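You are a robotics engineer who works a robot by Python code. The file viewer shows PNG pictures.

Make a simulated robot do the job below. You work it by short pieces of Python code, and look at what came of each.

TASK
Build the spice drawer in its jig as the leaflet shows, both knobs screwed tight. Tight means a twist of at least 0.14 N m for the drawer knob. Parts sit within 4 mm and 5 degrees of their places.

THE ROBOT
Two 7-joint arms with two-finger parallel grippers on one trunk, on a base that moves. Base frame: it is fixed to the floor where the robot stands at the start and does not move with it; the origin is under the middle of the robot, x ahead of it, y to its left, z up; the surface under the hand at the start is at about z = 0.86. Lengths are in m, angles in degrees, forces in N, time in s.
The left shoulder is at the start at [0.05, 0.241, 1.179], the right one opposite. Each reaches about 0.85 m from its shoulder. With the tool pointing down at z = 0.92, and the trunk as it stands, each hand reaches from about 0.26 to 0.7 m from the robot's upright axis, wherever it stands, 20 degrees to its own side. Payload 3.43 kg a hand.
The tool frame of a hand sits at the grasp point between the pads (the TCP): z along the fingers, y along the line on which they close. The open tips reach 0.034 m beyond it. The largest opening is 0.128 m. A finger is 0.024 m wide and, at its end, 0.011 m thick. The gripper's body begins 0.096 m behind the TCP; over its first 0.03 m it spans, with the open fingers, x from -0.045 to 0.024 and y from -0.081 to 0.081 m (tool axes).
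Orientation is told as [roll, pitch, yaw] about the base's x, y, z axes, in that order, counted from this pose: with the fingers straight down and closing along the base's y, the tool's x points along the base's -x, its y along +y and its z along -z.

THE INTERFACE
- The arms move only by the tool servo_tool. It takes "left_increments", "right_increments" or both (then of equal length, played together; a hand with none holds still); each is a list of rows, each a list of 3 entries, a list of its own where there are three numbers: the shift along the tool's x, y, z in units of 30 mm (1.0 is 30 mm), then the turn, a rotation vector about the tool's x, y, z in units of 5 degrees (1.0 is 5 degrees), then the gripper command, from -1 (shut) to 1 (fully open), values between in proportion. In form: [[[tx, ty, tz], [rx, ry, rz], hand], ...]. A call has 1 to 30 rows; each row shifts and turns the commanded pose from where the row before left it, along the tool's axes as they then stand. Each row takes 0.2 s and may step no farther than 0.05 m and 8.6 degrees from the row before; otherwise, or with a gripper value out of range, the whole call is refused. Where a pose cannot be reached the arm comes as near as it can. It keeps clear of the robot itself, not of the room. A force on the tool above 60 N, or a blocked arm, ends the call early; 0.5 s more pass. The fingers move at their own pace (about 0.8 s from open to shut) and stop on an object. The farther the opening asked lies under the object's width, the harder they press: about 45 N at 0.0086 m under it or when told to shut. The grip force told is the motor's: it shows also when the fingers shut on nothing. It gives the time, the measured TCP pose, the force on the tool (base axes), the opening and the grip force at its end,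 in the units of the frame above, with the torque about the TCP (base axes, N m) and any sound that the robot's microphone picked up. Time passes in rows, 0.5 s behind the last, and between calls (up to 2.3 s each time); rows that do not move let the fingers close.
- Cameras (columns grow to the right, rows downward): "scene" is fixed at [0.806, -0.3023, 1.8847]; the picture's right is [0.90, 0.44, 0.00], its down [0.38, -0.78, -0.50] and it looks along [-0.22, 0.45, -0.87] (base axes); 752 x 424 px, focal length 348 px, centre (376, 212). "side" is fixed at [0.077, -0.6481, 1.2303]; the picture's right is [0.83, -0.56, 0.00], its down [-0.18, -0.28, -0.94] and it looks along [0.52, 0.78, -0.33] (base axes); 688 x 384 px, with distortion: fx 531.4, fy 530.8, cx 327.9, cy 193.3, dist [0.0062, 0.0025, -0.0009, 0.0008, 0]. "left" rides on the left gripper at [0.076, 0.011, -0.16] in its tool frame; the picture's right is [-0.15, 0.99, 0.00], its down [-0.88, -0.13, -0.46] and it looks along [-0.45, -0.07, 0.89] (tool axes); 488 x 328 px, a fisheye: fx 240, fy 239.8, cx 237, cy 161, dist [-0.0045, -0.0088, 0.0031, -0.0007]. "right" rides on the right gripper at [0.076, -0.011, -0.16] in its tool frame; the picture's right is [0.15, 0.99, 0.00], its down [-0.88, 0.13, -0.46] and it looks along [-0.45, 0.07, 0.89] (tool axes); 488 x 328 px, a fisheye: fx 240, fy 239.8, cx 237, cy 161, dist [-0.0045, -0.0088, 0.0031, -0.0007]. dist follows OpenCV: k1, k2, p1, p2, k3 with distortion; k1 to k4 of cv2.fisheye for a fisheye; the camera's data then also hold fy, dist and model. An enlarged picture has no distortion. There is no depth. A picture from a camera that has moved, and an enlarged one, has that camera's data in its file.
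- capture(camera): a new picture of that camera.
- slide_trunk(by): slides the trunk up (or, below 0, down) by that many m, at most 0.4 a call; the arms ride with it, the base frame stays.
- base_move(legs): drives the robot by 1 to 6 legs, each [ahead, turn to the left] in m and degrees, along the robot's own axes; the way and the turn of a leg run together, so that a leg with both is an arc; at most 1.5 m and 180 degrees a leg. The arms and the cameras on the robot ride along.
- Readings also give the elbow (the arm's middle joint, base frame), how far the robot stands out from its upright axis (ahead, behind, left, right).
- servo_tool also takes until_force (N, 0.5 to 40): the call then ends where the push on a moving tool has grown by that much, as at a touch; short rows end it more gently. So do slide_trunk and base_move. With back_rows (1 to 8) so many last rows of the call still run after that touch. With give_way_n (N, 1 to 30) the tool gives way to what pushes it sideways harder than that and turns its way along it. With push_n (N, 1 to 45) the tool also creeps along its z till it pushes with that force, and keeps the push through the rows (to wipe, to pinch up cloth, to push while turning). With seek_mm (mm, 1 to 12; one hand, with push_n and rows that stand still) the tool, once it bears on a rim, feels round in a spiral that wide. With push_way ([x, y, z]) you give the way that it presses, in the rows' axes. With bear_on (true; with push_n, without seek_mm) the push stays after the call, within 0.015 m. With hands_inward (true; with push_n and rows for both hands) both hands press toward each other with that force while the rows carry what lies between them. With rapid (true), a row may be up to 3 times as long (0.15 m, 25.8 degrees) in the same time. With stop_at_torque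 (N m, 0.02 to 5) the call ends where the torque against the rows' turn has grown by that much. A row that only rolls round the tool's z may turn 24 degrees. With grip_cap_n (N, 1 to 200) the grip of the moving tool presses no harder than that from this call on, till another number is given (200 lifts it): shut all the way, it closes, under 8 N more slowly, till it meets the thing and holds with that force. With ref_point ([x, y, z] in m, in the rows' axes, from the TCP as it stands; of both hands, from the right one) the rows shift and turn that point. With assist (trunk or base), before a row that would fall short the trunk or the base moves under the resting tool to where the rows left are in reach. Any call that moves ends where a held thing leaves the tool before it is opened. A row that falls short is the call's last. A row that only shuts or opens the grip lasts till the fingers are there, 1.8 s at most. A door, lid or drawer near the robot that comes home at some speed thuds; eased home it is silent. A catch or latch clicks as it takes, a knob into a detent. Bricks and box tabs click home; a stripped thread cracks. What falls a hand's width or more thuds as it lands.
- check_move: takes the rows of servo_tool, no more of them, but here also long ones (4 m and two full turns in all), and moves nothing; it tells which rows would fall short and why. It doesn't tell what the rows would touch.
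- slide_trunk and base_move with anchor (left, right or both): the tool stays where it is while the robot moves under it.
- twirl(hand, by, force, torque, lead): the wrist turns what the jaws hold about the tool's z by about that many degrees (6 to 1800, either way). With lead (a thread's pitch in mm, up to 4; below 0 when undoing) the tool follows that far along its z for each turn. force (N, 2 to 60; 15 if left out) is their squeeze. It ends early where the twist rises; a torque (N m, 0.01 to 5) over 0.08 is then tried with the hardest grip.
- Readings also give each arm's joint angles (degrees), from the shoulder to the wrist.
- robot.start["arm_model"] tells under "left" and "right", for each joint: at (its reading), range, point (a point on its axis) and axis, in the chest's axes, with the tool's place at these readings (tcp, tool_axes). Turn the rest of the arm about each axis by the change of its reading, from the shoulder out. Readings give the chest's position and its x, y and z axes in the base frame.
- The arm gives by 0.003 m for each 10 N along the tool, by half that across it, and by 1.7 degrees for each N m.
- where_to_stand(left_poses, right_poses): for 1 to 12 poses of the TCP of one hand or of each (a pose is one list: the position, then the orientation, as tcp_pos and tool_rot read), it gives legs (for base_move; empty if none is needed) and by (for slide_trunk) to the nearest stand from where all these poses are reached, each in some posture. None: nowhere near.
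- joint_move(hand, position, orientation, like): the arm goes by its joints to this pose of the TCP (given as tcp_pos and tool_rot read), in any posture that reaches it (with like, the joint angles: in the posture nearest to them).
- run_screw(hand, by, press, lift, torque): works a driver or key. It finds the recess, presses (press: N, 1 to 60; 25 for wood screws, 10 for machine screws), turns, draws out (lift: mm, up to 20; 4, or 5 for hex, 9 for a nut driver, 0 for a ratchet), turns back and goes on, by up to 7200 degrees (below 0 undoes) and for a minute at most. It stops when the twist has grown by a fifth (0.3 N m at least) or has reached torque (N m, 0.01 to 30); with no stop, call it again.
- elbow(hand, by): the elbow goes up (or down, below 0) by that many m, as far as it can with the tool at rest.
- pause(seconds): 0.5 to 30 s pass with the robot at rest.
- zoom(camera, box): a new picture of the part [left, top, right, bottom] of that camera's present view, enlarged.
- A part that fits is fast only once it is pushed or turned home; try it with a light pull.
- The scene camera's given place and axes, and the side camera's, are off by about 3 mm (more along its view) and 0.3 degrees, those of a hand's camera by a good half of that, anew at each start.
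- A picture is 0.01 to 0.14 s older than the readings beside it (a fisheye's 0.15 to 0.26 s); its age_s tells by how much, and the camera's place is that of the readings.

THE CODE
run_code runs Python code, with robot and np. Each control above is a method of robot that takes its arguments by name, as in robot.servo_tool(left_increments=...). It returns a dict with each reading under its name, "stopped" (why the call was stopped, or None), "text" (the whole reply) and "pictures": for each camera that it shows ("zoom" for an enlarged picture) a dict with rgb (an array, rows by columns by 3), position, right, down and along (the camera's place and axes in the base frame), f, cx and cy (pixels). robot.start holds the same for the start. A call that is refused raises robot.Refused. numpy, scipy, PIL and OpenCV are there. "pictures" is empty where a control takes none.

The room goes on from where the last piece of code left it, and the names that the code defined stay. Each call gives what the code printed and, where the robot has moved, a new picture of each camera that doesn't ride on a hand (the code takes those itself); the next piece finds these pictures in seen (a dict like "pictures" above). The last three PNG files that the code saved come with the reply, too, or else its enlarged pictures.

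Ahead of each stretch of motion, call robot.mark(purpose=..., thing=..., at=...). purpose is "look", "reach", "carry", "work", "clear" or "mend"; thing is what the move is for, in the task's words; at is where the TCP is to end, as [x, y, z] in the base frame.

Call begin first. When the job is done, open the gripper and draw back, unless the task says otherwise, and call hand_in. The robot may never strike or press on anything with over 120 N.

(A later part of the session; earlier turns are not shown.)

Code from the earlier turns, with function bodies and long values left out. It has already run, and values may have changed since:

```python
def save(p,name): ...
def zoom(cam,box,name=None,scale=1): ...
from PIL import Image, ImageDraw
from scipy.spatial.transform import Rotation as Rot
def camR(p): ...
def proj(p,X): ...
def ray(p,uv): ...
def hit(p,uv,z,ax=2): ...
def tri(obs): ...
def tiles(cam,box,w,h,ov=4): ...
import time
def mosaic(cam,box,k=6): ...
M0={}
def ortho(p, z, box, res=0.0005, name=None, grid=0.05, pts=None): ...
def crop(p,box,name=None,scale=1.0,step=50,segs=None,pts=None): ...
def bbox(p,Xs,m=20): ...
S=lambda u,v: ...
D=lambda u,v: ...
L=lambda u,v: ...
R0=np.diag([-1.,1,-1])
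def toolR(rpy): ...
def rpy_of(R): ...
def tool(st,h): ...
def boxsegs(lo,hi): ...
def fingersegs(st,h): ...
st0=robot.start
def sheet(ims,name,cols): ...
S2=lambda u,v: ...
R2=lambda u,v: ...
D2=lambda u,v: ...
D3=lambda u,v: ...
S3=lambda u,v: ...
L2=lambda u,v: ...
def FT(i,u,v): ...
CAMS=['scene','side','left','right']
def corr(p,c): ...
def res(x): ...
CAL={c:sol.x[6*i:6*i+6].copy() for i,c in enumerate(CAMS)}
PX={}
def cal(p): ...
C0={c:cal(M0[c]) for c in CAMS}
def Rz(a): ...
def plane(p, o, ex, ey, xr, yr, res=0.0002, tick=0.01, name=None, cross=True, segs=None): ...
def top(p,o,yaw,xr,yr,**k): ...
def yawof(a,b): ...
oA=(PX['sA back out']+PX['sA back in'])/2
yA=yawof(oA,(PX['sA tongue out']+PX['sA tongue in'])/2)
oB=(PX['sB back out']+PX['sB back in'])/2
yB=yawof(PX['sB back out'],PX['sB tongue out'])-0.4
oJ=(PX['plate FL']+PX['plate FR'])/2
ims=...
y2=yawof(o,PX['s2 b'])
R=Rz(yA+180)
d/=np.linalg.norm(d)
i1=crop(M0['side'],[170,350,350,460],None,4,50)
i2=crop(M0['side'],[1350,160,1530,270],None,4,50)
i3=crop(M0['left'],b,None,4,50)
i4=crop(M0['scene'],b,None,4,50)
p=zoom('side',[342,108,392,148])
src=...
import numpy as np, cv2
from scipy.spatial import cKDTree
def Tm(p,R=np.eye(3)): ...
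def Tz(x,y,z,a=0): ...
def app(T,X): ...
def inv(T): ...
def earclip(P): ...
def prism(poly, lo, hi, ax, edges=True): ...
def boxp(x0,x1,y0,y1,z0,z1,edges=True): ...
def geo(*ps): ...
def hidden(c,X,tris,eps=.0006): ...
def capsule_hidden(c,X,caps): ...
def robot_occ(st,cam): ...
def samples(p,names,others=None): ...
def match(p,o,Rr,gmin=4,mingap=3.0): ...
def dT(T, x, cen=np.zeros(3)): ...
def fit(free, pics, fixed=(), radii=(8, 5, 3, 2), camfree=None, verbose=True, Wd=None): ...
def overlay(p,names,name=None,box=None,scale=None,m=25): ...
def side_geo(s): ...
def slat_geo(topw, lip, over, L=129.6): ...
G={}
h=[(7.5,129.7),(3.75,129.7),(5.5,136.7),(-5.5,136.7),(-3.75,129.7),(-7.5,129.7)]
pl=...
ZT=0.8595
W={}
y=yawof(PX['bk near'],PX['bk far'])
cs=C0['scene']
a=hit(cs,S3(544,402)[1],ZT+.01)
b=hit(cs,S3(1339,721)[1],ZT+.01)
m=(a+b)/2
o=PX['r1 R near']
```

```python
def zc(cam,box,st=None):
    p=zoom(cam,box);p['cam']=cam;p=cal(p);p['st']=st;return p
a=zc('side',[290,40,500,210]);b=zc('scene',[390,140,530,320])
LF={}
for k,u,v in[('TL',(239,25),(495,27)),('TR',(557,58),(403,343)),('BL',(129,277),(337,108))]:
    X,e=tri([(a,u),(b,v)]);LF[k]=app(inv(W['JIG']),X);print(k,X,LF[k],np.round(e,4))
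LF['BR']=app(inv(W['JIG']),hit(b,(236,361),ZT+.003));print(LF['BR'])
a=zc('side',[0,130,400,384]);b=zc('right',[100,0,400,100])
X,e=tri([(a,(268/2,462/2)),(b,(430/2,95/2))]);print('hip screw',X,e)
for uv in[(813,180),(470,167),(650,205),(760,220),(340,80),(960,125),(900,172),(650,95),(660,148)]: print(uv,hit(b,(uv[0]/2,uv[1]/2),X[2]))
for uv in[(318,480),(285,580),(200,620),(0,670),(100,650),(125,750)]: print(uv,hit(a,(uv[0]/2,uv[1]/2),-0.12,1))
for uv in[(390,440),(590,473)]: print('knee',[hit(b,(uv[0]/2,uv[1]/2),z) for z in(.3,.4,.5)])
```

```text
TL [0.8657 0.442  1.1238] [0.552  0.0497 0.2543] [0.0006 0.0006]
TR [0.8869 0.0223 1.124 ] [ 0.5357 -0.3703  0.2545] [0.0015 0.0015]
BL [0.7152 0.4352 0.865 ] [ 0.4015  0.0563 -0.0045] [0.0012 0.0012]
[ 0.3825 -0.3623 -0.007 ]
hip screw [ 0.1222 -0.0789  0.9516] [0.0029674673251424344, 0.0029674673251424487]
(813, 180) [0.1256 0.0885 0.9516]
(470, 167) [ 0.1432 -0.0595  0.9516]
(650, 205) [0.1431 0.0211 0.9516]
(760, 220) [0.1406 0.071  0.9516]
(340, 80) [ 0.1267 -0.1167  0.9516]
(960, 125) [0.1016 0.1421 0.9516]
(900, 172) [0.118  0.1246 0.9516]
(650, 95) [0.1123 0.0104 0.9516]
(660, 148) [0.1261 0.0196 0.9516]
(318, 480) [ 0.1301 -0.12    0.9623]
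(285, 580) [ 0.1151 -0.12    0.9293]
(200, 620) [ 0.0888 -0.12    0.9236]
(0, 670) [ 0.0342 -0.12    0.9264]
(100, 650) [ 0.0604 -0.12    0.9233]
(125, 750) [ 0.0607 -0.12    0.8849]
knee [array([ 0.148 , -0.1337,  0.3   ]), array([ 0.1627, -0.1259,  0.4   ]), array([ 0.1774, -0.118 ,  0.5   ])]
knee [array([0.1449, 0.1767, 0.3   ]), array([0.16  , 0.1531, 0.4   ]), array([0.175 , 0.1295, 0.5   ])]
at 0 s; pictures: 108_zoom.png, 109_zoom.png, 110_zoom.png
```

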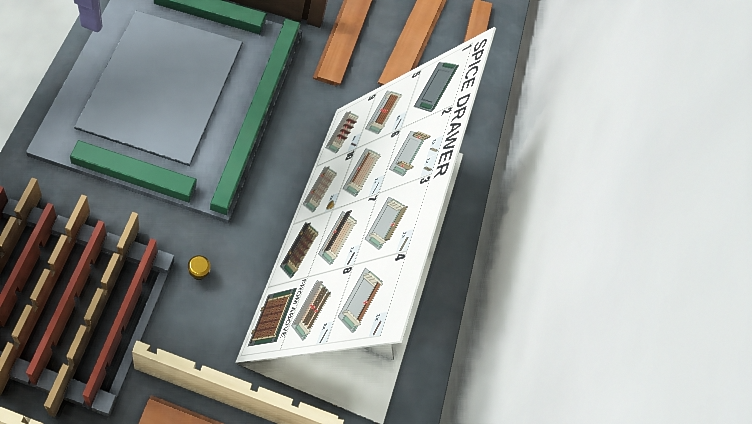

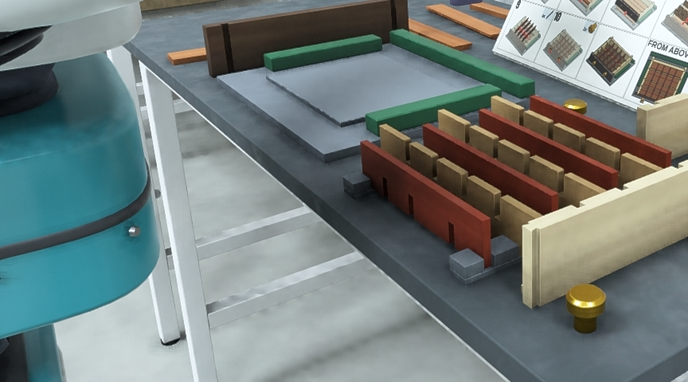

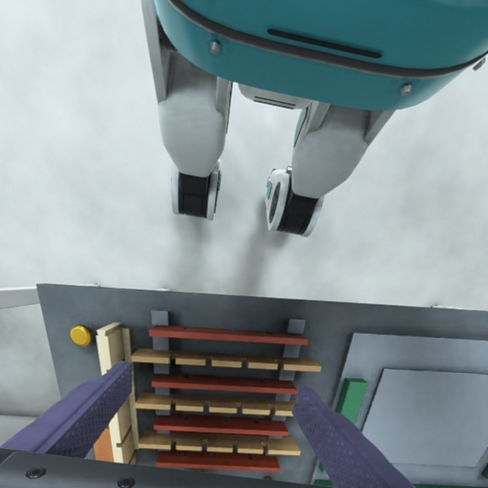

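```python
G['LEAF']=geo(prism([(-2,0),(152,266),(160,262),(8,0)],0,422,1,False),prism([(5,0),(120,205),(200,0)],0,422,1,False));W['LEAF']=W['JIG']@Tz(.3825,-.364,-.010,-2.4)
ps=[]
for y in(-100,100):
    ps.append(boxp(-25,247,y-12.5,y+12.5,0,5,False))
    for k in range(8): ps.append(boxp(max(-25,37.1*(k-1)+4.4),min(247,37.1*k-4.4),y-12.5,y+12.5,5,17,False))
G['RACK']=geo(*ps);W['RACK']=Tz(*PX['r1 R near'][:2],ZT,5.12)@Tz(.0036,.1088,0)
def knob_geo():
    c=lambda r:[(r*np.cos(a),r*np.sin(a)) for a in np.linspace(0,2*np.pi,16,endpoint=False)]
    return geo(prism(c(15.2),17,30,2,False),prism(c(9),0,17,2,False))
G['K1']=G['K2']=knob_geo();W['K1']=Tz(*PX['knob1'][:2],ZT);W['K2']=Tz(*PX['knob2'][:2],ZT)
PARTS=['SR','SL','BK','FR','S1','S2','S3','S4','S5','S6','C1','C2','C3','L1','L2','L3','L4']
pics=[C0[c] for c in CAMS]
t=time.time()
free={n:[.01,.01,.001 if n[0] in 'CL' else .0001,0,0,.1] for n in PARTS+['JIG']}
out=fit(free,pics,camfree={i:[.0005]*3+[.001]*3 for i in range(4)},radii=(5,3,2))
print(time.time()-t)
def inJ(T):
    A=inv(W['JIG'])@T;return np.round(A[:3,3]*1000,2),np.round(Rot.from_matrix(A[:3,:3]).as_euler('xyz',degrees=True),2)
for n in PARTS+['K1','K2']: print(n,*inJ(W[n]))
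print(W['JIG'])
```

```text
SR d [-0.08 -0.11 -0.21] [ 0.    0.   -0.02] sd [0.27 0.26 0.05] [0.   0.   0.03] scene:351/0.42 side:380/0.84 left:470/0.41 right:409/1.02
SL d [-0.55 -0.07 -0.22] [ 0.    0.   -0.02] sd [0.27 0.29 0.05] [0.   0.   0.03] scene:368/0.41 side:338/1.05 left:33/0.92 right:3/0.43
BK d [-0.73  0.35 -0.15] [ 0.    0.   -0.05] sd [0.28 0.31 0.06] [0.   0.   0.03] scene:290/0.26 side:422/1.20
FR d [-0.31 -1.37  0.76] [0.   0.   0.19] sd [0.39 0.27 0.06] [0.   0.   0.03] scene:392/0.81 side:330/1.30 left:387/1.25 right:394/1.04
S1 d [-0.85  0.31  0.  ] [0.   0.   0.02] sd [0.29 0.31 0.08] [0.   0.   0.06] scene:192/0.17 side:21/0.19
S2 d [-0.45  0.18  0.04] [0.   0.   0.01] sd [0.27 0.29 0.06] [0.   0.   0.03] scene:194/0.23 side:312/0.59 left:69/0.24 right:5/0.31
S3 d [-1.69  0.74 -0.33] [0.   0.   0.98] sd [0.41 0.29 0.07] [0.   0.   0.05] scene:117/0.44 side:88/0.52 left:333/0.48 right:29/0.95
S4 d [-1.06  1.75 -0.26] [0.   0.   0.05] sd [0.4  0.31 0.07] [0.   0.   0.04] scene:209/0.20 side:149/0.28 left:177/0.48 right:166/0.56
S5 d [-1.33  1.49 -0.25] [0.   0.   0.04] sd [0.42 0.33 0.07] [0.   0.   0.05] scene:104/0.31 side:355/0.41 left:38/0.41 right:26/0.26
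S6 d [ 2.06  1.15 -0.12] [0.   0.   1.26] sd [0.65 0.46 0.09] [0.   0.   0.29] scene:37/0.35 side:98/0.54
C1 d [-0.2   0.01  0.79] [ 0.    0.   -0.05] sd [0.27 0.26 0.05] [0.   0.   0.03] scene:365/0.44 side:336/0.66 left:132/0.54 right:356/0.69
C2 d [-0.33 -0.12  0.78] [ 0.    0.   -0.06] sd [0.27 0.26 0.05] [0.   0.   0.03] scene:372/0.45 side:334/0.67 left:289/0.51 right:291/0.58
C3 d [-0.49 -0.19  0.82] [ 0.    0.   -0.05] sd [0.27 0.27 0.05] [0.   0.   0.03] scene:389/0.52 side:288/0.64 left:264/0.48 right:331/0.58
L1 d [-0.18 -0.01  0.64] [ 0.    0.   -0.04] sd [0.27 0.26 0.07] [0.   0.   0.03] scene:289/0.34 side:315/0.99 left:190/0.54 right:243/0.50
L2 d [-0.32 -0.09  0.72] [ 0.    0.   -0.05] sd [0.27 0.26 0.06] [0.   0.   0.03] scene:311/0.39 side:183/0.71 left:193/0.43 right:255/0.59
L3 d [-0.4  -0.17  0.72] [ 0.    0.   -0.06] sd [0.27 0.26 0.06] [0.   0.   0.03] scene:338/0.44 side:169/0.65 left:244/0.47 right:259/0.50
L4 d [-0.48 -0.26  0.77] [ 0.    0.   -0.06] sd [0.27 0.27 0.06] [0.   0.   0.04] scene:328/0.42 side:160/0.40 left:129/0.37 right:224/0.44
JIG d [-0.47  0.04  0.8 ] [ 0.    0.   -0.05] sd [0.33 0.26 0.05] [0.   0.   0.02] scene:1341/1.06 side:1453/1.07 left:1025/1.00 right:1022/1.11
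scene d [-0.61  0.72  0.6 ] [-0.05 -0.01  0.05] sd [0.34 0.3  0.19] [0.01 0.02 0.02] SR:351/0.42 SL:368/0.41 BK:290/0.26 FR:392/0.81 S1:192/0.17 S2:194/0.23 S3:117/0.44 S4:209/0.20 S5:104/0.31 S6
side d [0.15 1.12 0.65] [-0.09  0.01 -0.04] sd [0.34 0.13 0.26] [0.01 0.02 0.01] SR:380/0.84 SL:338/1.05 BK:422/1.20 FR:330/1.30 S1:21/0.19 S2:312/0.59 S3:88/0.52 S4:149/0.28 S5:355/0.41 S6:9
left d [ 0.29 -0.11  0.41] [-0.04 -0.01  0.01] sd [0.27 0.29 0.15] [0.02 0.01 0.02] SR:470/0.41 SL:33/0.92 FR:387/1.25 S2:69/0.24 S3:333/0.48 S4:177/0.48 S5:38/0.41 C1:132/0.54 C2:289/0.51 C3:26
right d [0.14 0.04 0.06] [-0.02 -0.01  0.01] sd [0.26 0.24 0.15] [0.01 0.01 0.02] SR:409/1.02 SL:3/0.43 FR:394/1.04 S2:5/0.31 S3:29/0.95 S4:166/0.56 S5:26/0.26 C1:356/0.69 C2:291/0.58 C3:331/0
11.862202882766724
SR [ 138.43 -536.83  -11.01] [0.   0.   0.27]
SL [ 390.52 -408.85  -11.02] [  0.     0.   179.75]
BK [ 457.57 -521.12  -10.96] [ 0.    0.   90.21]
FR [168.61 216.33 -10.04] [  0.     0.   -91.08]
S1 [ 426.93 -483.72  -10.8 ] [  0.     0.   -90.52]
S2 [ 320.1  -602.47  -10.77] [  0.     0.   -89.97]
S3 [106.27 303.73 -11.13] [  0.     0.   -94.39]
S4 [395.86 230.53 -11.06] [ 0.    0.   -1.33]
S5 [460.07 253.49 -11.06] [  0.     0.   173.76]
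S6 [583.   214.61 -10.92] [0.   0.   0.48]
C1 [  46.8  -370.45   -4.01] [ 0.    0.   -0.01]
C2 [ 120.86 -370.51   -4.02] [ 0.    0.   -0.01]
C3 [ 194.91 -370.51   -3.98] [ 0.  0. -0.]
L1 [   9.72 -370.5    -4.16] [  0.     0.   -89.99]
L2 [  83.78 -370.51   -4.08] [ 0.    0.   89.99]
L3 [ 157.89 -370.52   -4.08] [  0.     0.   -90.01]
L4 [ 232.   -370.55   -4.03] [ 0.    0.   89.98]
K1 [ 297.17 -265.32  -10.8 ] [ 0.    0.   -5.07]
K2 [  24.96 -586.18  -10.8 ] [ 0.    0.   -5.07]
[[ 0.9961 -0.0885  0.      0.3198]
 [ 0.0885  0.9961  0.      0.3433]
 [ 0.      0.      1.      0.8703]
 [ 0.      0.      0.      1.    ]]
at 0 s; pictures: none, as the robot has not moved
```

```python
src=src.replace("for n,s in free.items() for k in range(6) if s[k]>0]","for n,s in free.items() for k in range(len(s)) if s[k]>0]").replace("d.setdefault((a,n),np.zeros(6))[k]=v","d.setdefault((a,n),np.zeros(9))[k]=v").replace("Wd[n]=dT(W0[n],v)","Wd[n]=dT(W0[n],v[:6])@np.diag([*(1+v[6:]),1])").replace("q=corr(P0[n],v)","q=corr(P0[n],v[:6])").replace("s=np.zeros(6)\n","s=np.zeros(9)\n").replace("np.degrees(v[3:])","np.degrees(v[3:6])").replace("np.degrees(s[3:])","np.degrees(s[3:6])")
open('fitlib.py','w').write(src);exec(src)
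Wsave={n:W[n].copy() for n in W}
JB={'jpl':(0,310,-180,180,-10,0),'jpf':(50,230,-119.2,119.2,0,6),'jfl':(70,250,145.8,175.8,0,22),'jfr':(70,250,-175.8,-145.8,0,22),'jfb':(280.5,305.5,-175,175,0,22)}
TJ=W.pop('JIG');TJ[2,3]=ZT+.01
for n,b in JB.items():
    c=np.array([(b[0]+b[1])/2,(b[2]+b[3])/2,b[4]]);G[n]=geo(boxp(b[0]-c[0],b[1]-c[0],b[2]-c[1],b[3]-c[1],0,b[5]-b[4]));W[n]=TJ@Tm(c/1000)
for n in PARTS:
    if n[0] not in 'CL': W[n][2,3]=ZT
free={n:[.01,.01,.001 if n[0] in 'CL' else 0,0,0,.1,.03,.03,.05] for n in PARTS}
free.update({n:[.01,.01,0 if n=='jpl' else .001,0,0,.1,.03,.03,.1] for n in JB})
t=time.time()
out=fit(free,pics,camfree={i:[.0005]*3+[.001]*3 for i in range(4)},radii=(4,3,2),verbose=False)
d,ob,rr=out
for n in free:
    V=G[n]['tri'].reshape(-1,3);s=np.linalg.norm(W[n][:3,:3],axis=0)
    A=inv(TJ)@W[n];print(n,np.round(np.ptp(V,axis=0)*s*1000,2),np.round(A[:3,3]*1000,2),round(np.degrees(np.arctan2(A[1,0],A[0,0])),2),' '.join('%.2f'%np.sqrt(np.mean(r**2)) for o,r in zip(ob,rr) if o[1]==n))
for i in range(4): print(d[('c',i)][:3]*1000,np.degrees(d[('c',i)][3:6]))
```

```text
SR [256.6   24.7   69.53] [ 138.22 -536.4   -10.  ] 0.27 0.29 0.84 0.61 0.88
SL [256.72  24.77  69.34] [ 390.38 -408.4   -10.  ] 179.71 0.24 0.53 0.86 0.84
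BK [ 14.97 273.38  69.19] [ 457.53 -520.69  -10.  ] 90.21 0.25 0.61
FR [ 18.65 330.13  77.3 ] [168.26 216.79 -10.  ] -91.11 0.21 0.47 0.53 0.42
S1 [ 42.64 259.15   9.6 ] [ 426.74 -483.5   -10.  ] -90.52 0.10 0.14
S2 [ 42.73 259.17   9.53] [ 319.89 -602.28  -10.  ] -90.0 0.11 0.28 0.19 0.13
S3 [ 48.71 259.1    9.58] [105.79 304.23 -10.  ] -94.47 0.17 0.30 0.22 0.44
S4 [ 42.67 259.29   9.41] [395.83 231.19 -10.  ] -1.34 0.14 0.30 0.39 0.47
S5 [ 42.72 259.32   9.32] [459.81 254.19 -10.  ] 173.73 0.31 0.28 0.34 0.18
S6 [ 28.93 259.5    9.36] [583.56 215.64 -10.  ] 0.83 0.13 0.30
C1 [  7.98 273.05  45.88] [  46.53 -370.1    -4.16] 0.01 0.37 0.49 0.32 0.54
C2 [  7.94 273.15  45.64] [ 120.61 -370.14   -3.98] 0.0 0.36 0.47 0.35 0.47
C3 [  7.96 273.11  45.83] [ 194.7  -370.14   -4.22] 0.0 0.37 0.45 0.38 0.38
L1 [217.99   7.83  45.81] [   9.47 -370.13   -4.04] -90.0 0.20 0.26 0.45 0.25
L2 [217.95   7.88  45.6 ] [  83.55 -370.17   -3.9 ] 90.01 0.27 0.28 0.21 0.58
L3 [218.03   7.9   45.56] [ 157.66 -370.15   -3.92] -90.01 0.36 0.29 0.30 0.26
L4 [218.     7.89  45.62] [ 231.75 -370.18   -4.07] 90.0 0.30 0.17 0.19 0.32
jpl [310.25 360.16  11.15] [154.67   0.21 -10.  ] 0.0 0.48 0.80 0.26 0.90
jpf [179.63 238.     5.82] [139.35   0.18   2.06] 0.05 0.35 0.91 0.53 0.51
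jfl [180.24  29.7   22.44] [159.67 160.81   0.09] 0.01 0.50 1.14 1.24 0.44
jfr [180.09  29.28  22.65] [ 159.65 -160.23    0.13] 0.01 0.27 0.80 0.47 0.42
jfb [ 24.38 350.71  19.96] [292.61   0.6    2.53] 0.02 0.47 0.62 0.34 0.56
[0.0602 0.3284 0.2445] [-0.035   0.0071  0.0071]
[-0.1124 -0.1634 -0.16  ] [ 0.018   0.02   -0.0505]
[-0.035   0.0452 -0.1073] [-0.0486 -0.0314 -0.0032]
[ 0.1382  0.1221 -0.0805] [-0.0616 -0.034  -0.018 ]
at 0 s; pictures: none, as the robot has not moved
```

```python
for n in JB: W.pop(n)
for n in PARTS:
    T=W[n];W[n]=Tz(*T[:3,3],np.degrees(np.arctan2(T[1,0],T[0,0])))
W['JIG']=TJ@Tz(-.0004,.0002,.0012)
G['JIG']=geo(boxp(0,310,-180,180,-11.2,0),boxp(50,229.8,-119,119,0,6.5),boxp(70,250,145.8,175.4,0,21.4),boxp(70,250,-175.4,-145.8,0,21.4),boxp(280.8,305.2,-175.2,175.2,0,21.4))
def side_geo(s):
    pl=[(125,-7.5),(125,7.5),(107.15,7.5),(109,0),(96,0),(97.85,7.5)]
    for c in(45,-25,-75): pl+=[(c+4.5,7.5),(c+4.5,0),(c-4.5,0),(c-4.5,7.5)]
    pl+=[(-124.8,7.5),(-124.8,3.75),(-131.8,5.5),(-131.8,-5.5),(-124.8,-3.75),(-124.8,-7.5)]
    return geo(prism([(x,y*s) for x,y in pl],0,69.4,2),boxp(-124.8,95,7.5*s,17.4*s,0,7.5))
def slat_geo(topw,lip,over,L=129.6):
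    pl=[(0,9.5),(-topw,9.5)]+([(-topw,4.3),(-topw-6.2,4.3),(-topw-6.2,0)] if lip else [(-topw,0)])+([(-6,0),(-6,5.0),(0,5.0)] if over else [(0,0)])
    return geo(prism(pl,-L,L,1))
G['SR']=side_geo(1);G['SL']=side_geo(-1)
h=[(7.5,129.7),(3.75,129.7),(5.5,136.7),(-5.5,136.7),(-3.75,129.7),(-7.5,129.7)]
G['BK']=geo(prism(h+[(-x,-y) for x,y in h],0,69.3,2))
pl=[(-9.2,-165),(9.2,-165)]
for c in(-137.5,137.5): pl+=[(9.2,c-4.65),(1.7,c-6.5),(1.7,c+6.5),(9.2,c+4.65)]
G['FR']=geo(prism(pl+[(9.2,165),(-9.2,165)],0,77.3,2))
for n in('S1','S2','S4','S5'): G[n]=slat_geo(36.5,1,1)
G['S3']=slat_geo(42.5,1,0);G['S6']=slat_geo(28.9,0,1)
pl=[(136.5,45.7),(136.5,0),(-136.5,0),(-136.5,45.7)]
for c in(-78,-26,26,78): pl+=[(c-5.4,45.7),(c-4.4,44.7),(c-4.4,22.7),(c+4.4,22.7),(c+4.4,44.7),(c+5.4,45.7)]
for n in('C1','C2','C3'): G[n]=geo(prism(pl,-3.95,3.95,0))
pl=[(109,0),(109,45.7),(-109,45.7),(-109,0)]
for c in(-60,-10,60): pl+=[(c-5.4,0),(c-4.4,1),(c-4.4,23),(c+4.4,23),(c+4.4,1),(c+5.4,0)]
for n in('L1','L2','L3','L4'): G[n]=geo(prism(pl,-3.95,3.95,1))
free={n:[.01,.01,.001 if n[0] in 'CL' else 0,0,0,.1] for n in PARTS};free['JIG']=[.01,.01,.001,0,0,.1]
out=fit(free,pics,camfree={i:[.0003]*3+[.0005]*3 for i in range(4)},radii=(3,2))
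def getcorr(raw,p):
    R=camR(raw);return np.r_[R@(p['position']-raw['position']),Rot.from_matrix(camR(p)@R.T).as_rotvec()]
for c in CAMS: CAL[c]=getcorr(M0[c],C0[c]);print(c,CAL[c][:3]*1000,np.degrees(CAL[c][3:]))
W0={n:W[n].copy() for n in W}
AM=robot.start['arm_model']
def fk(h,q,all_=False):
    m=AM[h];T=np.eye(4);pts=[];axs=[]
    for i in range(7):
        a=np.array(m['axis'][i]);a=a/np.linalg.norm(a);p=np.array(m['point'][i])
        pts.append(app(T,p));axs.append(T[:3,:3]@a)
        R=Rot.from_rotvec(a*np.radians(q[i]-m['at'][i])).as_matrix();T=T@Tm(p-R@p,R)
    u,s,vt=np.linalg.svd(np.array(m['tool_axes']).T)
    E=T@Tm(m['tcp'],u@vt)
    return (E,np.array(pts),np.array(axs)) if all_ else E
def ik(h,Tt,q0,iters=60,center=.3):
    q=np.array(q0,float);lo,hi=np.array(AM[h]['range']).T
    for it in range(iters):
        E,pts,axs=fk(h,q,True)
        e=np.r_[Tt[:3,3]-E[:3,3],.3*Rot.from_matrix(Tt[:3,:3]@E[:3,:3].T).as_rotvec()]
        Jm=np.r_[np.cross(axs,E[:3,3]-pts).T,.3*axs.T]
        Ji=Jm.T@np.linalg.inv(Jm@Jm.T+1e-4*np.eye(6))
        z=(2*q-hi-lo)/(hi-lo);g=-center*z**5
        dq=Ji@e+(np.eye(7)-np.linalg.pinv(Jm)@Jm)@g*(it<iters-8)
        dq*=min(1,.3/max(np.abs(dq).max(),1e-9));q=np.clip(q+np.degrees(dq),lo+1,hi-1)
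    return q,np.linalg.norm(e),pts
def chestT(u,v,hd,z=1.179):
    T=W['JIG']@Tz(u,v,0,hd);T[2,3]=z;return T
def downT(T,dz,yaw=0,off=(0,0)): 
    A=T@Tz(off[0],off[1],dz,yaw);return A@Tm([0,0,0],R0)
for h in('left','right'):
    print(h,fk(h,st0[h+'_joint angles'])[:3,3]+st0['chest position'],st0[h+'_tcp_pos'])
    E,pts,axs=fk(h,[0,0,0,2,0,0,0],True);print(pts,axs,E)
```

```text
SR d [ 0.01 -0.    0.  ] [0.   0.   0.01] sd [0.17 0.16 0.  ] [0.   0.   0.02] scene:350/0.34 side:431/0.87 left:476/0.44 right:408/0.88
SL d [ 0.11 -0.    0.  ] [0.   0.   0.01] sd [0.18 0.18 0.  ] [0.   0.   0.02] scene:368/0.30 side:338/0.57 left:34/0.86 right:3/0.53
BK d [0.02 0.02 0.  ] [0.   0.   0.01] sd [0.18 0.18 0.  ] [0.   0.   0.02] scene:290/0.27 side:423/0.63
FR d [-0.01 -0.07  0.  ] [ 0.  0. -0.] sd [0.23 0.18 0.  ] [0.   0.   0.02] scene:387/0.28 side:329/0.50 left:441/0.77 right:421/0.48
S1 d [0.05 0.14 0.  ] [ 0.    0.   -0.01] sd [0.2  0.19 0.  ] [0.   0.   0.05] scene:192/0.15 side:21/0.26
S2 d [0.08 0.13 0.  ] [0.   0.   0.01] sd [0.18 0.18 0.  ] [0.   0.   0.03] scene:194/0.16 side:226/0.23 left:72/0.23 right:6/0.18
S3 d [0.04 0.14 0.  ] [0.   0.   0.01] sd [0.24 0.19 0.  ] [0.   0.   0.04] scene:114/0.13 side:89/0.40 left:380/0.20 right:22/0.52
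S4 d [-0.05 -0.    0.  ] [0.   0.   0.01] sd [0.24 0.2  0.  ] [0.   0.   0.04] scene:211/0.15 side:149/0.32 left:171/0.36 right:170/0.47
S5 d [-0.03 -0.03  0.  ] [0.   0.   0.03] sd [0.25 0.22 0.  ] [0.   0.   0.05] scene:106/0.29 side:301/0.22 left:36/0.25 right:22/0.13
S6 d [0.1  0.11 0.  ] [0.   0.   0.07] sd [0.46 0.34 0.  ] [0.   0.   0.25] scene:38/0.12 side:97/0.25
C1 d [0.04 0.06 0.06] [ 0.  0. -0.] sd [0.17 0.16 0.03] [0.   0.   0.02] scene:374/0.34 side:335/0.50 left:138/0.34 right:376/0.57
C2 d [ 0.04  0.05 -0.15] [0. 0. 0.] sd [0.17 0.16 0.03] [0.   0.   0.02] scene:387/0.35 side:324/0.49 left:291/0.39 right:289/0.49
C3 d [0.03 0.07 0.06] [ 0.  0. -0.] sd [0.17 0.16 0.03] [0.   0.   0.02] scene:397/0.36 side:264/0.46 left:270/0.40 right:343/0.39
L1 d [ 0.05  0.03 -0.03] [ 0.  0. -0.] sd [0.17 0.16 0.04] [0.   0.   0.02] scene:292/0.22 side:316/0.25 left:190/0.36 right:243/0.26
L2 d [ 0.04  0.06 -0.18] [ 0.  0. -0.] sd [0.17 0.16 0.05] [0.   0.   0.02] scene:312/0.25 side:176/0.31 left:195/0.27 right:265/0.55
L3 d [ 0.05  0.05 -0.2 ] [0. 0. 0.] sd [0.17 0.17 0.05] [0.   0.   0.03] scene:335/0.39 side:172/0.28 left:248/0.30 right:262/0.27
L4 d [ 0.04  0.06 -0.12] [0. 0. 0.] sd [0.17 0.17 0.04] [0.   0.   0.03] scene:329/0.36 side:165/0.17 left:131/0.30 right:229/0.30
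JIG d [0.01 0.06 0.04] [0.   0.   0.02] sd [0.2  0.16 0.04] [0.   0.   0.01] scene:1334/0.73 side:1514/1.05 left:1026/0.75 right:1053/0.85
scene d [0.02 0.1  0.06] [-0.   -0.    0.01] sd [0.22 0.2  0.13] [0.01 0.01 0.01] SR:350/0.34 SL:368/0.30 BK:290/0.27 FR:387/0.28 S1:192/0.15 S2:194/0.16 S3:114/0.13 S4:211/0.15 S5:106/0.29 S6
side d [-0.06  0.25 -0.01] [-0.01 -0.    0.01] sd [0.2  0.08 0.17] [0.   0.01 0.01] SR:431/0.87 SL:338/0.57 BK:423/0.63 FR:329/0.50 S1:21/0.26 S2:226/0.23 S3:89/0.40 S4:149/0.32 S5:301/0.22 S6:9
left d [ 0.07 -0.03  0.06] [ 0. -0. -0.] sd [0.17 0.18 0.1 ] [0.01 0.01 0.01] SR:476/0.44 SL:34/0.86 FR:441/0.77 S2:72/0.23 S3:380/0.20 S4:171/0.36 S5:36/0.25 C1:138/0.34 C2:291/0.39 C3:27
right d [-0.    0.02  0.08] [-0.   -0.01 -0.  ] sd [0.16 0.16 0.1 ] [0.01 0.01 0.01] SR:408/0.88 SL:3/0.53 FR:421/0.48 S2:6/0.18 S3:22/0.52 S4:170/0.47 S5:22/0.13 C1:376/0.57 C2:289/0.49 C3:343/0
scene [-0.7136 -1.3085  5.4808] [-0.5195 -0.0846 -0.0319]
side [0.6313 1.4465 2.1023] [-0.0307  0.047  -0.0207]
left [-1.2203 -2.4106  2.2822] [-0.1473  0.0199 -0.0223]
right [-0.3785  0.6103 -3.3964] [-0.0803  0.1009 -0.1558]
left [0.4419 0.2898 1.1759] [0.4415, 0.2899, 1.1749]
[[ 0.05    0.1768  0.    ]
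 [ 0.05    0.2412  0.    ]
 [ 0.05    0.2412 -0.093 ]
 [ 0.0701  0.2412 -0.31  ]
 [ 0.0534  0.2412 -0.4066]
 [ 0.0605  0.2412 -0.6104]
 [ 0.0624  0.2412 -0.6654]] [[ 0.     -1.      0.    ]
 [ 1.      0.      0.    ]
 [-0.     -0.      1.    ]
 [ 0.     -1.      0.    ]
 [-0.0349  0.      0.9994]
 [-0.     -1.      0.0001]
 [-0.035   0.0001  0.9994]] [[-0.9994 -0.0001  0.035   0.0688]
 [-0.0001  1.     -0.0001  0.2412]
 [-0.035  -0.0001 -0.9994 -0.8463]
 [ 0.      0.      0.      1.    ]]
right [ 0.3704 -0.0435  1.1246] [0.37, -0.0434, 1.1241]
[[ 0.05   -0.1767  0.    ]
 [ 0.05   -0.2411  0.    ]
 [ 0.05   -0.2412 -0.093 ]
 [ 0.07   -0.2412 -0.31  ]
 [ 0.0534 -0.2412 -0.4067]
 [ 0.0606 -0.2412 -0.6106]
 [ 0.0625 -0.2412 -0.6655]] [[ 0.     -1.      0.    ]
 [-1.      0.     -0.0001]
 [ 0.0001  0.     -1.    ]
 [-0.0001 -1.     -0.0001]
 [ 0.035   0.0001 -0.9994]
 [-0.0002 -1.     -0.0002]
 [ 0.0349  0.0002 -0.9994]] [[-0.9994  0.0001  0.0349  0.0688]
 [ 0.0001  1.      0.0002 -0.2412]
 [-0.0349  0.0002 -0.9994 -0.8464]
 [ 0.      0.      0.      1.    ]]
at 0 s; pictures: none, as the robot has not moved
```

```python
TJ=W['JIG']
def Jp(u,v,z=0,a=0): return TJ@Tz(u/1000,v/1000,z/1000,a)
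GOAL={'SR':Jp(155.5,-137.8),'SL':Jp(155.5,137.8),'BK':Jp(258,0),'FR':Jp(21.4,0),
'S3':Jp(250,0,7.5),'S1':Jp(207,0,7.5),'S2':Jp(170,0,7.5),'S4':Jp(133,0,7.5),'S5':Jp(96,0,7.5),'S6':Jp(59.5,0,7.5)}
for n,u in zip(['C3','C2','C1'],[200.5,130.5,80.5]): GOAL[n]=Jp(u,0,17)
for n,v in zip(['L1','L2','L3','L4'],[78,26,-26,-78]): GOAL[n]=Jp(140.5,v,17)
def grasp(n,flip=0):
    # tool in the part's frame
    if n in('SR','SL'): o,z,a=(-.002,0),.0694+.004,0
    elif n=='BK': o,z,a=(0,0),.0693+.004,90
    elif n=='FR': o,z,a=(0,0),.0773+.004,90
    elif n[0]=='C': o,z,a=(0,0),.0457+.014,90
    elif n[0]=='L': o,z,a=(.02,0),.0457+.014,0
    else: o,z,a=({'S3':-.02435,'S6':-.01445}.get(n,-.02135),0),.035,90
    return downT(np.eye(4),z,a+180*flip,o)
QN={'right':[100,25,-72,90,-72,100,0],'left':[100,25,72,90,72,100,0]}
def test(h,stand,items,z=1.179):
    Cc=chestT(*stand,z)
    for n,fl in items:
        s=''
        for T in(W[n],GOAL[n]):
            best=None
            for j7 in(-90,90):
                q0=np.array(QN[h],float);q0[6]=j7
                q,e,pts=ik(h,inv(Cc)@T@grasp(n,fl),q0,80)
                if best is None or e<best[1]: best=q,e,pts
            q,e,pts=best;s+='  e%.3f %s d%.3f'%(e,np.round(q).astype(int),np.linalg.norm(pts[5]-pts[1]))
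        print(n,fl,s)
print(inJ(Tz(0,0,0,0)))
test('right',(-.3495,-.313,-5.1),[('SR',0)])
test('right',(-.24,-.176,30),[('SR',0),('SL',0),('SL',1),('BK',0),('BK',1),('S1',0),('S1',1),('S2',0),('S2',1)])
test('left',(-.24,-.176,30),[('S3',0),('S3',1),('FR',0)])
print('B')
test('left',(-.24,.25,-60),[(n,f) for n in('S4','S5','S6','FR') for f in(0,1)])
```

```text
(array([-348.67, -313.79, -870.74]), array([ 0. ,  0. , -5.1]))
SR 0   e0.000 [  95   36  -98   90  -86   84 -132] d0.458  e0.219 [  91  -22  -91   30  -88   90 -123] d0.611
SR 0   e0.000 [  64  136  -82  134  -84   69 -152] d0.277  e0.000 [ 98  46 -99 125 -87  84 -72] d0.319
SL 0   e0.000 [ 83  78 -83  87 -91  90  38] d0.471  e0.000 [ 95  -6 -98  60 -81  85 -85] d0.548
SL 1   e0.000 [  83   78  -83   87  -91   90 -142] d0.472  e0.000 [ 95  -6 -99  60 -81  85  95] d0.548
BK 0   e0.000 [ 86  74 -86  56 -91  89  11] d0.558  e0.012 [ 111   16 -123   81  -64   69  171] d0.491
BK 1   e0.000 [  86   74  -87   56  -91   89 -169] d0.558  e0.000 [  97   22 -100   81  -83   84   -2] d0.491
S1 0   e0.000 [  77   77  -82   72  -91   84 -154] d0.516  e0.000 [  93   22  -99   94  -88   82 -168] d0.446
S1 1   e0.000 [ 76  77 -82  72 -91  84  26] d0.516  e0.000 [  94   21 -101   94  -87   81   12] d0.446
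S2 0   e0.000 [  50  104  -69   91  -81   72 -163] d0.456  e0.000 [  94   20 -100   99  -88   81 -161] d0.425
S2 1   e0.000 [ 38 106 -61  91 -77  68  16] d0.457  e0.000 [  95   20 -101   99  -87   80   19] d0.425
S3 0   e0.034 [110 -22 135  76  61  62 110] d0.505  e0.166 [ 48 -22 -15  66 163 114 -92] d0.534
S3 1   e0.030 [110 -22 136  76  60  62 -70] d0.506  e0.166 [ 48 -22 -15  66 163 114  88] d0.533
FR 0   e0.119 [ 55 -22  22  76 137 114 135] d0.504  e0.407 [  22  -22  -28  114   93  114 -153] d0.365
B
S4 0   e0.000 [ 104   -2  111  107   82   67 -131] d0.396  e0.270 [ 33 -22  11 122 112 114 -75] d0.333
S4 1   e0.000 [101  -3 109 107  84  70  48] d0.396  e0.271 [ 33 -22  11 122 112 114 105] d0.333
S5 0   e0.000 [ 95  14 104  79  82  76  52] d0.496  e0.299 [ 29 -22   1 123 109 114 -72] d0.325
S5 1   e0.000 [  97   14  106   79   80   74 -127] d0.496  e0.300 [ 29 -22   1 123 109 114 108] d0.325
S6 0   e0.000 [ 87  30  99  39  86  83 -98] d0.589  e0.313 [ 25 -22  -6 124 108 114 -68] d0.323
S6 1   e0.000 [87 30 99 39 86 83 82] d0.589  e0.313 [ 25 -22  -6 124 108 114 112] d0.323
FR 0   e0.048 [143 -22 138 143  74  41 142] d0.232  e0.411 [ 33 -22 -13 119  85 114 -78] d0.343
FR 1   e0.050 [144 -21 140 143  73  39 -37] d0.232  e0.411 [ 33 -22 -13 119  85 114 102] d0.343
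at 0 s; pictures: none, as the robot has not moved
```

```python
QN['left']=list(QN['right'])
test('left',(-.24,-.176,30),[('S3',0),('S3',1),('FR',0)])
print('B')
test('left',(-.24,.25,-60),[(n,f) for n in('S4','S5','S6','FR') for f in(0,1)])
print('C')
test('left',(-.33,-.33,-15),[(n,f) for n in('C1','C3','L1','L2','L4') for f in(0,1)])
print('C right')
test('right',(-.32,.05,0),[(n,f) for n in('C1','C3','L1','L2','L4') for f in(0,1)])
```

```text
S3 0   e0.038 [  88   39  -96   76  -90   83 -171] d0.506  e0.000 [ 91  -7 -98  61 -85  83 -53] d0.547
S3 1   e0.000 [ 88  39 -96  76 -90  83   2] d0.507  e0.000 [ 92  -7 -99  61 -84  83 127] d0.547
FR 0   e0.000 [  94   24  -97   74  -85   86 -162] d0.511  e0.000 [ 104   17 -101  119  -81   78  -20] d0.344
B
S4 0   e0.000 [ 42  99 -57 107 -87  74 -22] d0.396  e0.000 [ 92  47 -99 118 -92  83  41] d0.349
S4 1   e0.000 [ 44  99 -59 107 -88  75 158] d0.396  e0.000 [  93   47  -99  118  -92   83 -139] d0.349
S5 0   e0.000 [ 59  90 -67  79 -89  81 133] d0.496  e0.000 [  93   42 -100  120  -92   82   48] d0.338
S5 1   e0.000 [ 57  90 -66  79 -89  81 -47] d0.496  e0.000 [  94   42 -100  120  -91   82 -132] d0.338
S6 0   e0.000 [ 81  68 -85  39 -89  85 -58] d0.589  e0.000 [  94   38 -101  122  -91   81   54] d0.333
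S6 1   e0.000 [ 81  68 -86  39 -89  85 122] d0.589  e0.000 [  95   38 -101  122  -91   81 -126] d0.333
FR 0   e0.040 [ 44 103 -48 143 -88  80 -72] d0.232  e0.000 [ 102   34 -101  123  -84   81   57] d0.329
FR 1   e0.040 [ 44 103 -48 143 -88  80 107] d0.232  e0.000 [ 101   34 -100  123  -84   82 -123] d0.328
C
C1 0   e0.000 [  98   25 -101  112  -87   80   12] d0.373  e0.000 [ 45  98 -48 125 -87  85 -46] d0.319
C1 1   e0.000 [  96   25 -100  112  -88   81 -168] d0.373  e0.000 [ 50  98 -52 125 -87  86 134] d0.319
C3 0   e0.000 [  94   22 -100   81  -85   83  -17] d0.490  e0.000 [ 87  77 -86  97 -91  91 -55] d0.434
C3 1   e0.000 [  98   21 -106   81  -80   79  163] d0.490  e0.000 [ 87  77 -86  97 -90  91 125] d0.434
L1 0   e0.000 [  97   20 -100  115  -87   80 -161] d0.362  e0.000 [  65   90  -64  100  -90   91 -155] d0.424
L1 1   e0.000 [  99   19 -102  115  -86   79   19] d0.363  e0.000 [ 67  90 -66 100 -90  91  25] d0.424
L2 0   e0.000 [  97   29 -101  109  -87   81    4] d0.387  e0.000 [  75   86  -73  105  -91   92 -146] d0.403
L2 1   e0.026 [  94   29  -98  109  -88   83 -171] d0.387  e0.000 [ 76  86 -75 105 -91  92  34] d0.403
L4 0   e0.000 [ 93  23 -99  74 -85  83 -25] d0.512  e0.000 [  90   74  -89  110  -90   91 -128] d0.381
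L4 1   e0.000 [  96   22 -103   74  -82   81  155] d0.512  e0.000 [ 90  74 -89 110 -90  91  52] d0.381
C right
C1 0   e0.000 [ 72  85 -74 114 -92  88 119] d0.364  e0.000 [ 114   18 -116  106  -71   67  169] d0.399
C1 1   e0.000 [ 72  85 -74 114 -92  88 -61] d0.364  e0.000 [ 101   22 -101  106  -82   81   -8] d0.399
C3 0   e0.000 [ 90  59 -93  78 -89  87 109] d0.499  e0.000 [ 100   14 -105   75  -77   81  149] d0.508
C3 1   e0.000 [ 90  59 -93  78 -89  87 -71] d0.499  e0.000 [  97   14 -100   75  -81   84  -30] d0.508
L1 0   e0.000 [ 51  94 -57 119 -90  84 -64] d0.344  e0.000 [  97    4  -99   75  -81   84 -110] d0.508
L1 1   e0.000 [ 55  94 -60 119 -90  84 116] d0.344  e0.000 [  98    4 -100   75  -80   83   70] d0.508
L2 0   e0.000 [ 82  77 -84 109 -92  89 121] d0.388  e0.000 [  98   14 -100   83  -82   83 -111] d0.482
L2 1   e0.000 [ 82  77 -84 109 -92  89 -59] d0.388  e0.000 [  98   13 -101   83  -81   82   69] d0.482
L4 0   e0.000 [ 91  51 -95  68 -88  86 107] d0.527  e0.000 [  98   31  -99   94  -84   84 -118] d0.445
L4 1   e0.000 [ 91  51 -95  68 -88  86 -73] d0.527  e0.000 [  98   31 -100   94  -83   84   62] d0.445
at 0 s; pictures: none, as the robot has not moved
```

```python
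src2=r'''
ST=dict(st0) if 'ST' not in globals() else ST
LOG=[] if 'LOG' not in globals() else LOG
GRIP={'left':1.,'right':1.} if 'GRIP' not in globals() else GRIP
def TT(h,st=None): return Tm(*tool(ST if st is None else st,h))
def gw(w): return float(np.clip(w/.064-1,-1,1))
def upd(r,show=None):
    global ST
    ST={**ST,**{k:v for k,v in r.items() if k!='pictures'}};LOG.append(ST)
    if show:
        for h in([show] if show!='both' else ['left','right']):
            print('t',ST['time'],h,ST[h+'_tcp_pos'],ST[h+'_tool_rot'],'F',ST[h+'_force'],'M',ST[h+'_ft_torque'],'w',ST[h+'_grip_width'],ST[h+'_gripper_force'],'q',ST[h+'_joint angles'])
        if r.get('stopped'): print('STOPPED',r['stopped'])
        for l in r['text'].split('\n'):
            if not l.startswith(('time','left_','right_','trunk travel','robot x','stands out','chest ','at ')) and l.strip(): print('  >',l)
    return r
def path(T0,wps,g0,v=.045,w=8.0,acc=.02,vend=None,n=None):
    # wps: (T, blend radius, grip); a smooth run through them, as poses per row
    q=[Rot.from_matrix(T0[:3,:3]).as_quat()];Pn=[np.r_[T0[:3,3],q[0],g0]];bl=[0]
    for T,b,g in wps:
        qq=Rot.from_matrix(T[:3,:3]).as_quat();qq=qq if qq@q[-1]>=0 else -qq;q.append(qq)
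        Pn.append(np.r_[T[:3,3],qq,Pn[-1][7] if g is None else g]);bl.append(b)
    Pn=np.array(Pn);Ls=np.maximum(np.linalg.norm(np.diff(Pn[:,:3],axis=0),axis=1),1e-6);pts=[];last=Pn[0];t=np.linspace(0,1,120)[:,None]
    for i in range(1,len(Pn)):
        if i<len(Pn)-1 and bl[i]>0:
            a=Pn[i]+(Pn[i-1]-Pn[i])*min(bl[i]/Ls[i-1],.5 if i>1 else .9);b=Pn[i]+(Pn[i+1]-Pn[i])*min(bl[i]/Ls[i],.5 if i<len(Pn)-2 else .9)
            pts+=[last+(a-last)*t,(1-t)**2*a+2*t*(1-t)*Pn[i]+t*t*b];last=b
        else: pts.append(last+(Pn[i]-last)*t);last=Pn[i]
    Dn=np.concatenate(pts);Rs=Rot.from_quat(Dn[:,3:7])
    dp=np.linalg.norm(np.diff(Dn[:,:3],axis=0),axis=1);da=np.degrees((Rs[:-1].inv()*Rs[1:]).magnitude())
    ds=np.maximum(dp,da/w*v)+1e-12;s=np.r_[0,np.cumsum(ds)];sm=(s[1:]+s[:-1])/2
    vv=np.minimum(v,np.minimum(np.sqrt(2*acc*sm)+.002,np.sqrt(2*(vend or acc*.5)*(s[-1]-sm))+.001))
    tt=np.r_[0,np.cumsum(ds/vv)];N=n or max(1,int(np.ceil(tt[-1])))
    out=[]
    for x in np.linspace(0,tt[-1],N+1)[1:]:
        y=np.array([np.interp(x,tt,Dn[:,k]) for k in range(8)]);out.append((Tm(y[:3],Rot.from_quat(y[3:7]).as_matrix()),float(np.clip(y[7],-1,1))))
    return out
def torows(T0,poses):
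    rows=[];A=T0
    for T,g in poses:
        d=inv(A)@T;rows.append([(d[:3,3]/.03).tolist(),(np.degrees(Rot.from_matrix(d[:3,:3]).as_rotvec())/5).tolist(),g]);A=T
    return rows
def still(g,n=1): return [[[0,0,0],[0,0,0],g] for i in range(n)]
def plan(h,wps,T0=None,**k):
    T0=TT(h) if T0 is None else T0
    return torows(T0,path(T0,wps,GRIP[h],**k))
def chk(h,rows):
    r=robot.check_move(**{h+'_increments':rows[:30]});print(len(rows),'rows:',r['text'][:600]);return r
def run(h,rows,show=True,**k):
    while rows:
        n=30 if len(rows)<=30 or len(rows)>40 else len(rows)-10
        r=upd(robot.servo_tool(**{h+'_increments':rows[:n]},**k),h if show else None);GRIP[h]=rows[:n][-1][2];rows=rows[n:]
        if r.get('stopped'): break
    return r
def up(T,d): return Tm([0,0,d])@T
def shJ(T,u=0,v=0,z=0): return Tm(W['JIG'][:3,:3]@np.array([u,v,z])/1000)@T
def mark(purpose,thing,T): robot.mark(purpose=purpose,thing=thing,at=[round(float(x),4) for x in (T[:3,3] if np.ndim(T)==2 else T)])
def err(T,Tt):
    R=W['JIG'][:3,:3];return np.round(R.T@(T[:3,3]-Tt[:3,3])*1000,2),np.round(np.degrees(R.T@Rot.from_matrix(T[:3,:3]@Tt[:3,:3].T).as_rotvec()),2)
def rawcam(cam):
    p=robot.capture(camera=cam)['pictures'][cam];p['cam']=cam;return p
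def look(cam,Xs,k=None,m=6):
    # a sharp mosaic round these points
    p=cal(rawcam(cam)) if cam in('left','right') else cal({**robot.start['pictures'][cam],'cam':cam})
    uv=proj(p,np.array(Xs));q=corr(p,np.zeros(6))
    raw=rawcam(cam) if cam in('left','right') else robot.start['pictures'][cam]
    uv=proj(p,np.array(Xs));b=[*(uv.min(0)-m),*(uv.max(0)+m)]
    if cam in('left','right'): b[3]=min(b[3],262)
    M=mosaic(cam,b,k or (6 if cam in('scene','side') else 3));M.pop('T');c=cal(M);c['raw']={kk:M[kk] for kk in('position','right','down','along')};c['st']=ST;return c
def corners(*names): return np.concatenate([app(W[n],G[n]['tri'].reshape(-1,3)) for n in names])
'''
open('movelib.py','w').write(src2);exec(src2)
Tg=W['SR']@grasp('SR')
rows=plan('right',[(up(Tg,.11),.06,gw(.034)),(up(Tg,.05),0,gw(.031))])
chk('right',rows)
mark('reach','right side panel',Tg)
r=run('right',rows)
print(err(TT('right'),up(Tg,.05)))
print(r['text'])
```

```text
9 rows: every row is in reach
t 2.5 right [0.504, -0.1797, 0.9822] [0.2, 0.1, 5.3] F [1.0, 0.5, 0.5] M [0.08, -0.04, 0.02] w 0.0318 0.2 q [94.8, 36.4, -89.8, 89.8, -85.9, 93.0, -131.9]
  > right joints allow a turn about the tool's z of: [300.0, -40.0]
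(array([ 0.96, -0.83, -0.7 ]), array([ 0.2 ,  0.1 , -0.06]))
time: 2.5
left_tcp_pos: [0.4415, 0.2899, 1.1748]
left_tool_rot: [0.0, 0.0, 0.1]
left_force: [-0.1, 0.6, 0.4]
left_ft_torque: [0.0, 0.01, 0.01]
left_grip_width: 0.1281
left_gripper_force: 0.0
left_joint angles: [-33.2, 135.8, 51.4, 90.5, 127.2, -96.2, 34.9]
left_elbow: [0.1907, 0.4448, 1.3664]
right_tcp_pos: [0.504, -0.1797, 0.9822]
right_tool_rot: [0.2, 0.1, 5.3]
right_force: [1.0, 0.5, 0.5]
right_ft_torque: [0.08, -0.04, 0.02]
right_grip_width: 0.0318
right_gripper_force: 0.2
right_joint angles: [94.8, 36.4, -89.8, 89.8, -85.9, 93.0, -131.9]
right_elbow: [0.3086, -0.4108, 1.1995]
right joints allow a turn about the tool's z of: [300.0, -40.0]
trunk travel left (down, up): [-0.35, 0.051]
robot x, y, heading: [-0.0014, 0.0004, 0.1]
stands out: [0.552, 0.28, 0.52, 0.471]
chest position: [0.0005, -0.0001, 1.1788]
chest axes: [[1.0, 0.0, 0.0], [0.0, 1.0, 0.0], [0.0, 0.0, 1.0]]
at 3 s; pictures: scene, side
```

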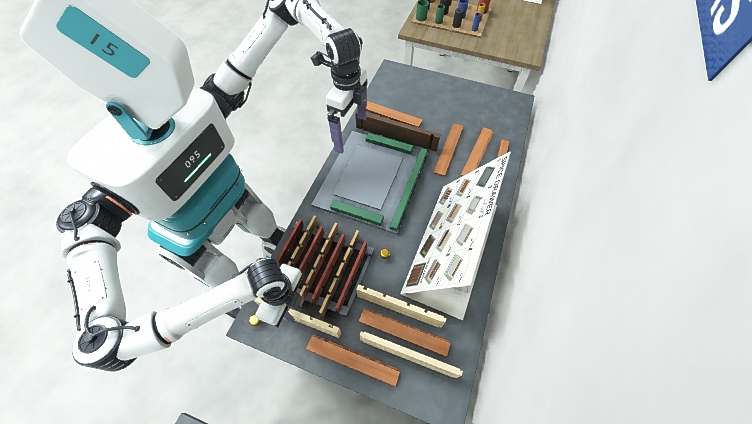

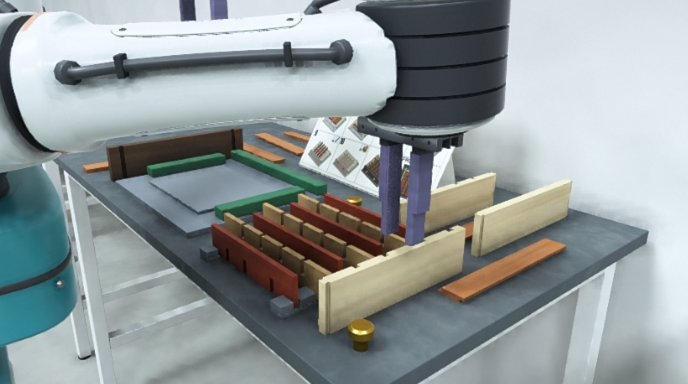

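```python
def look_all(cam,k=3):
    M=mosaic(cam,[60,0,430,250],k);M.pop('T');c=cal(M);c['raw']={kk:M[kk] for kk in('position','right','down','along')};c['st']=ST;return c
t=time.time()
p=look_all('right');print(time.time()-t,p['rgb'].shape)
def camtool(raw,h,st): 
    return inv(TT(h,st))@Tm(raw['position'],camR(raw).T)
print(camtool(M0['right'],'right',st0));print(camtool(p['raw'],'right',ST))
HP=[p]
out=fit({},[p],fixed=PARTS+['JIG'],camfree={0:[.002]*3+[.005]*3},radii=(6,4,2))
overlay(p,PARTS+['JIG'],'a.png',box=[0,0,p['rgb'].shape[1],p['rgb'].shape[0]]);
```

```text
10.41236400604248 (1268, 1833, 3)
[[ 0.1477 -0.8801 -0.4512  0.0759]
 [ 0.989   0.1307  0.0689 -0.0124]
 [-0.0017 -0.4565  0.8897 -0.1592]
 [ 0.      0.      0.      1.    ]]
[[ 0.147  -0.8811 -0.4496  0.0747]
 [ 0.9891  0.1303  0.0681 -0.0119]
 [-0.0015 -0.4547  0.8906 -0.1593]
 [ 0.      0.      0.      1.    ]]
right d [-0.15 -0.42  0.5 ] [ 0.03 -0.02  0.08] sd [0.07 0.1  0.07] [0.02 0.01 0.01] SR:344/0.52 S2:9/0.36 C1:272/0.48 C2:350/0.45 C3:341/0.48 L1:213/0.41 L2:199/0.29 L3:271/0.21 L4:205/0.22 JIG:
at 3 s; pictures: a.png
```

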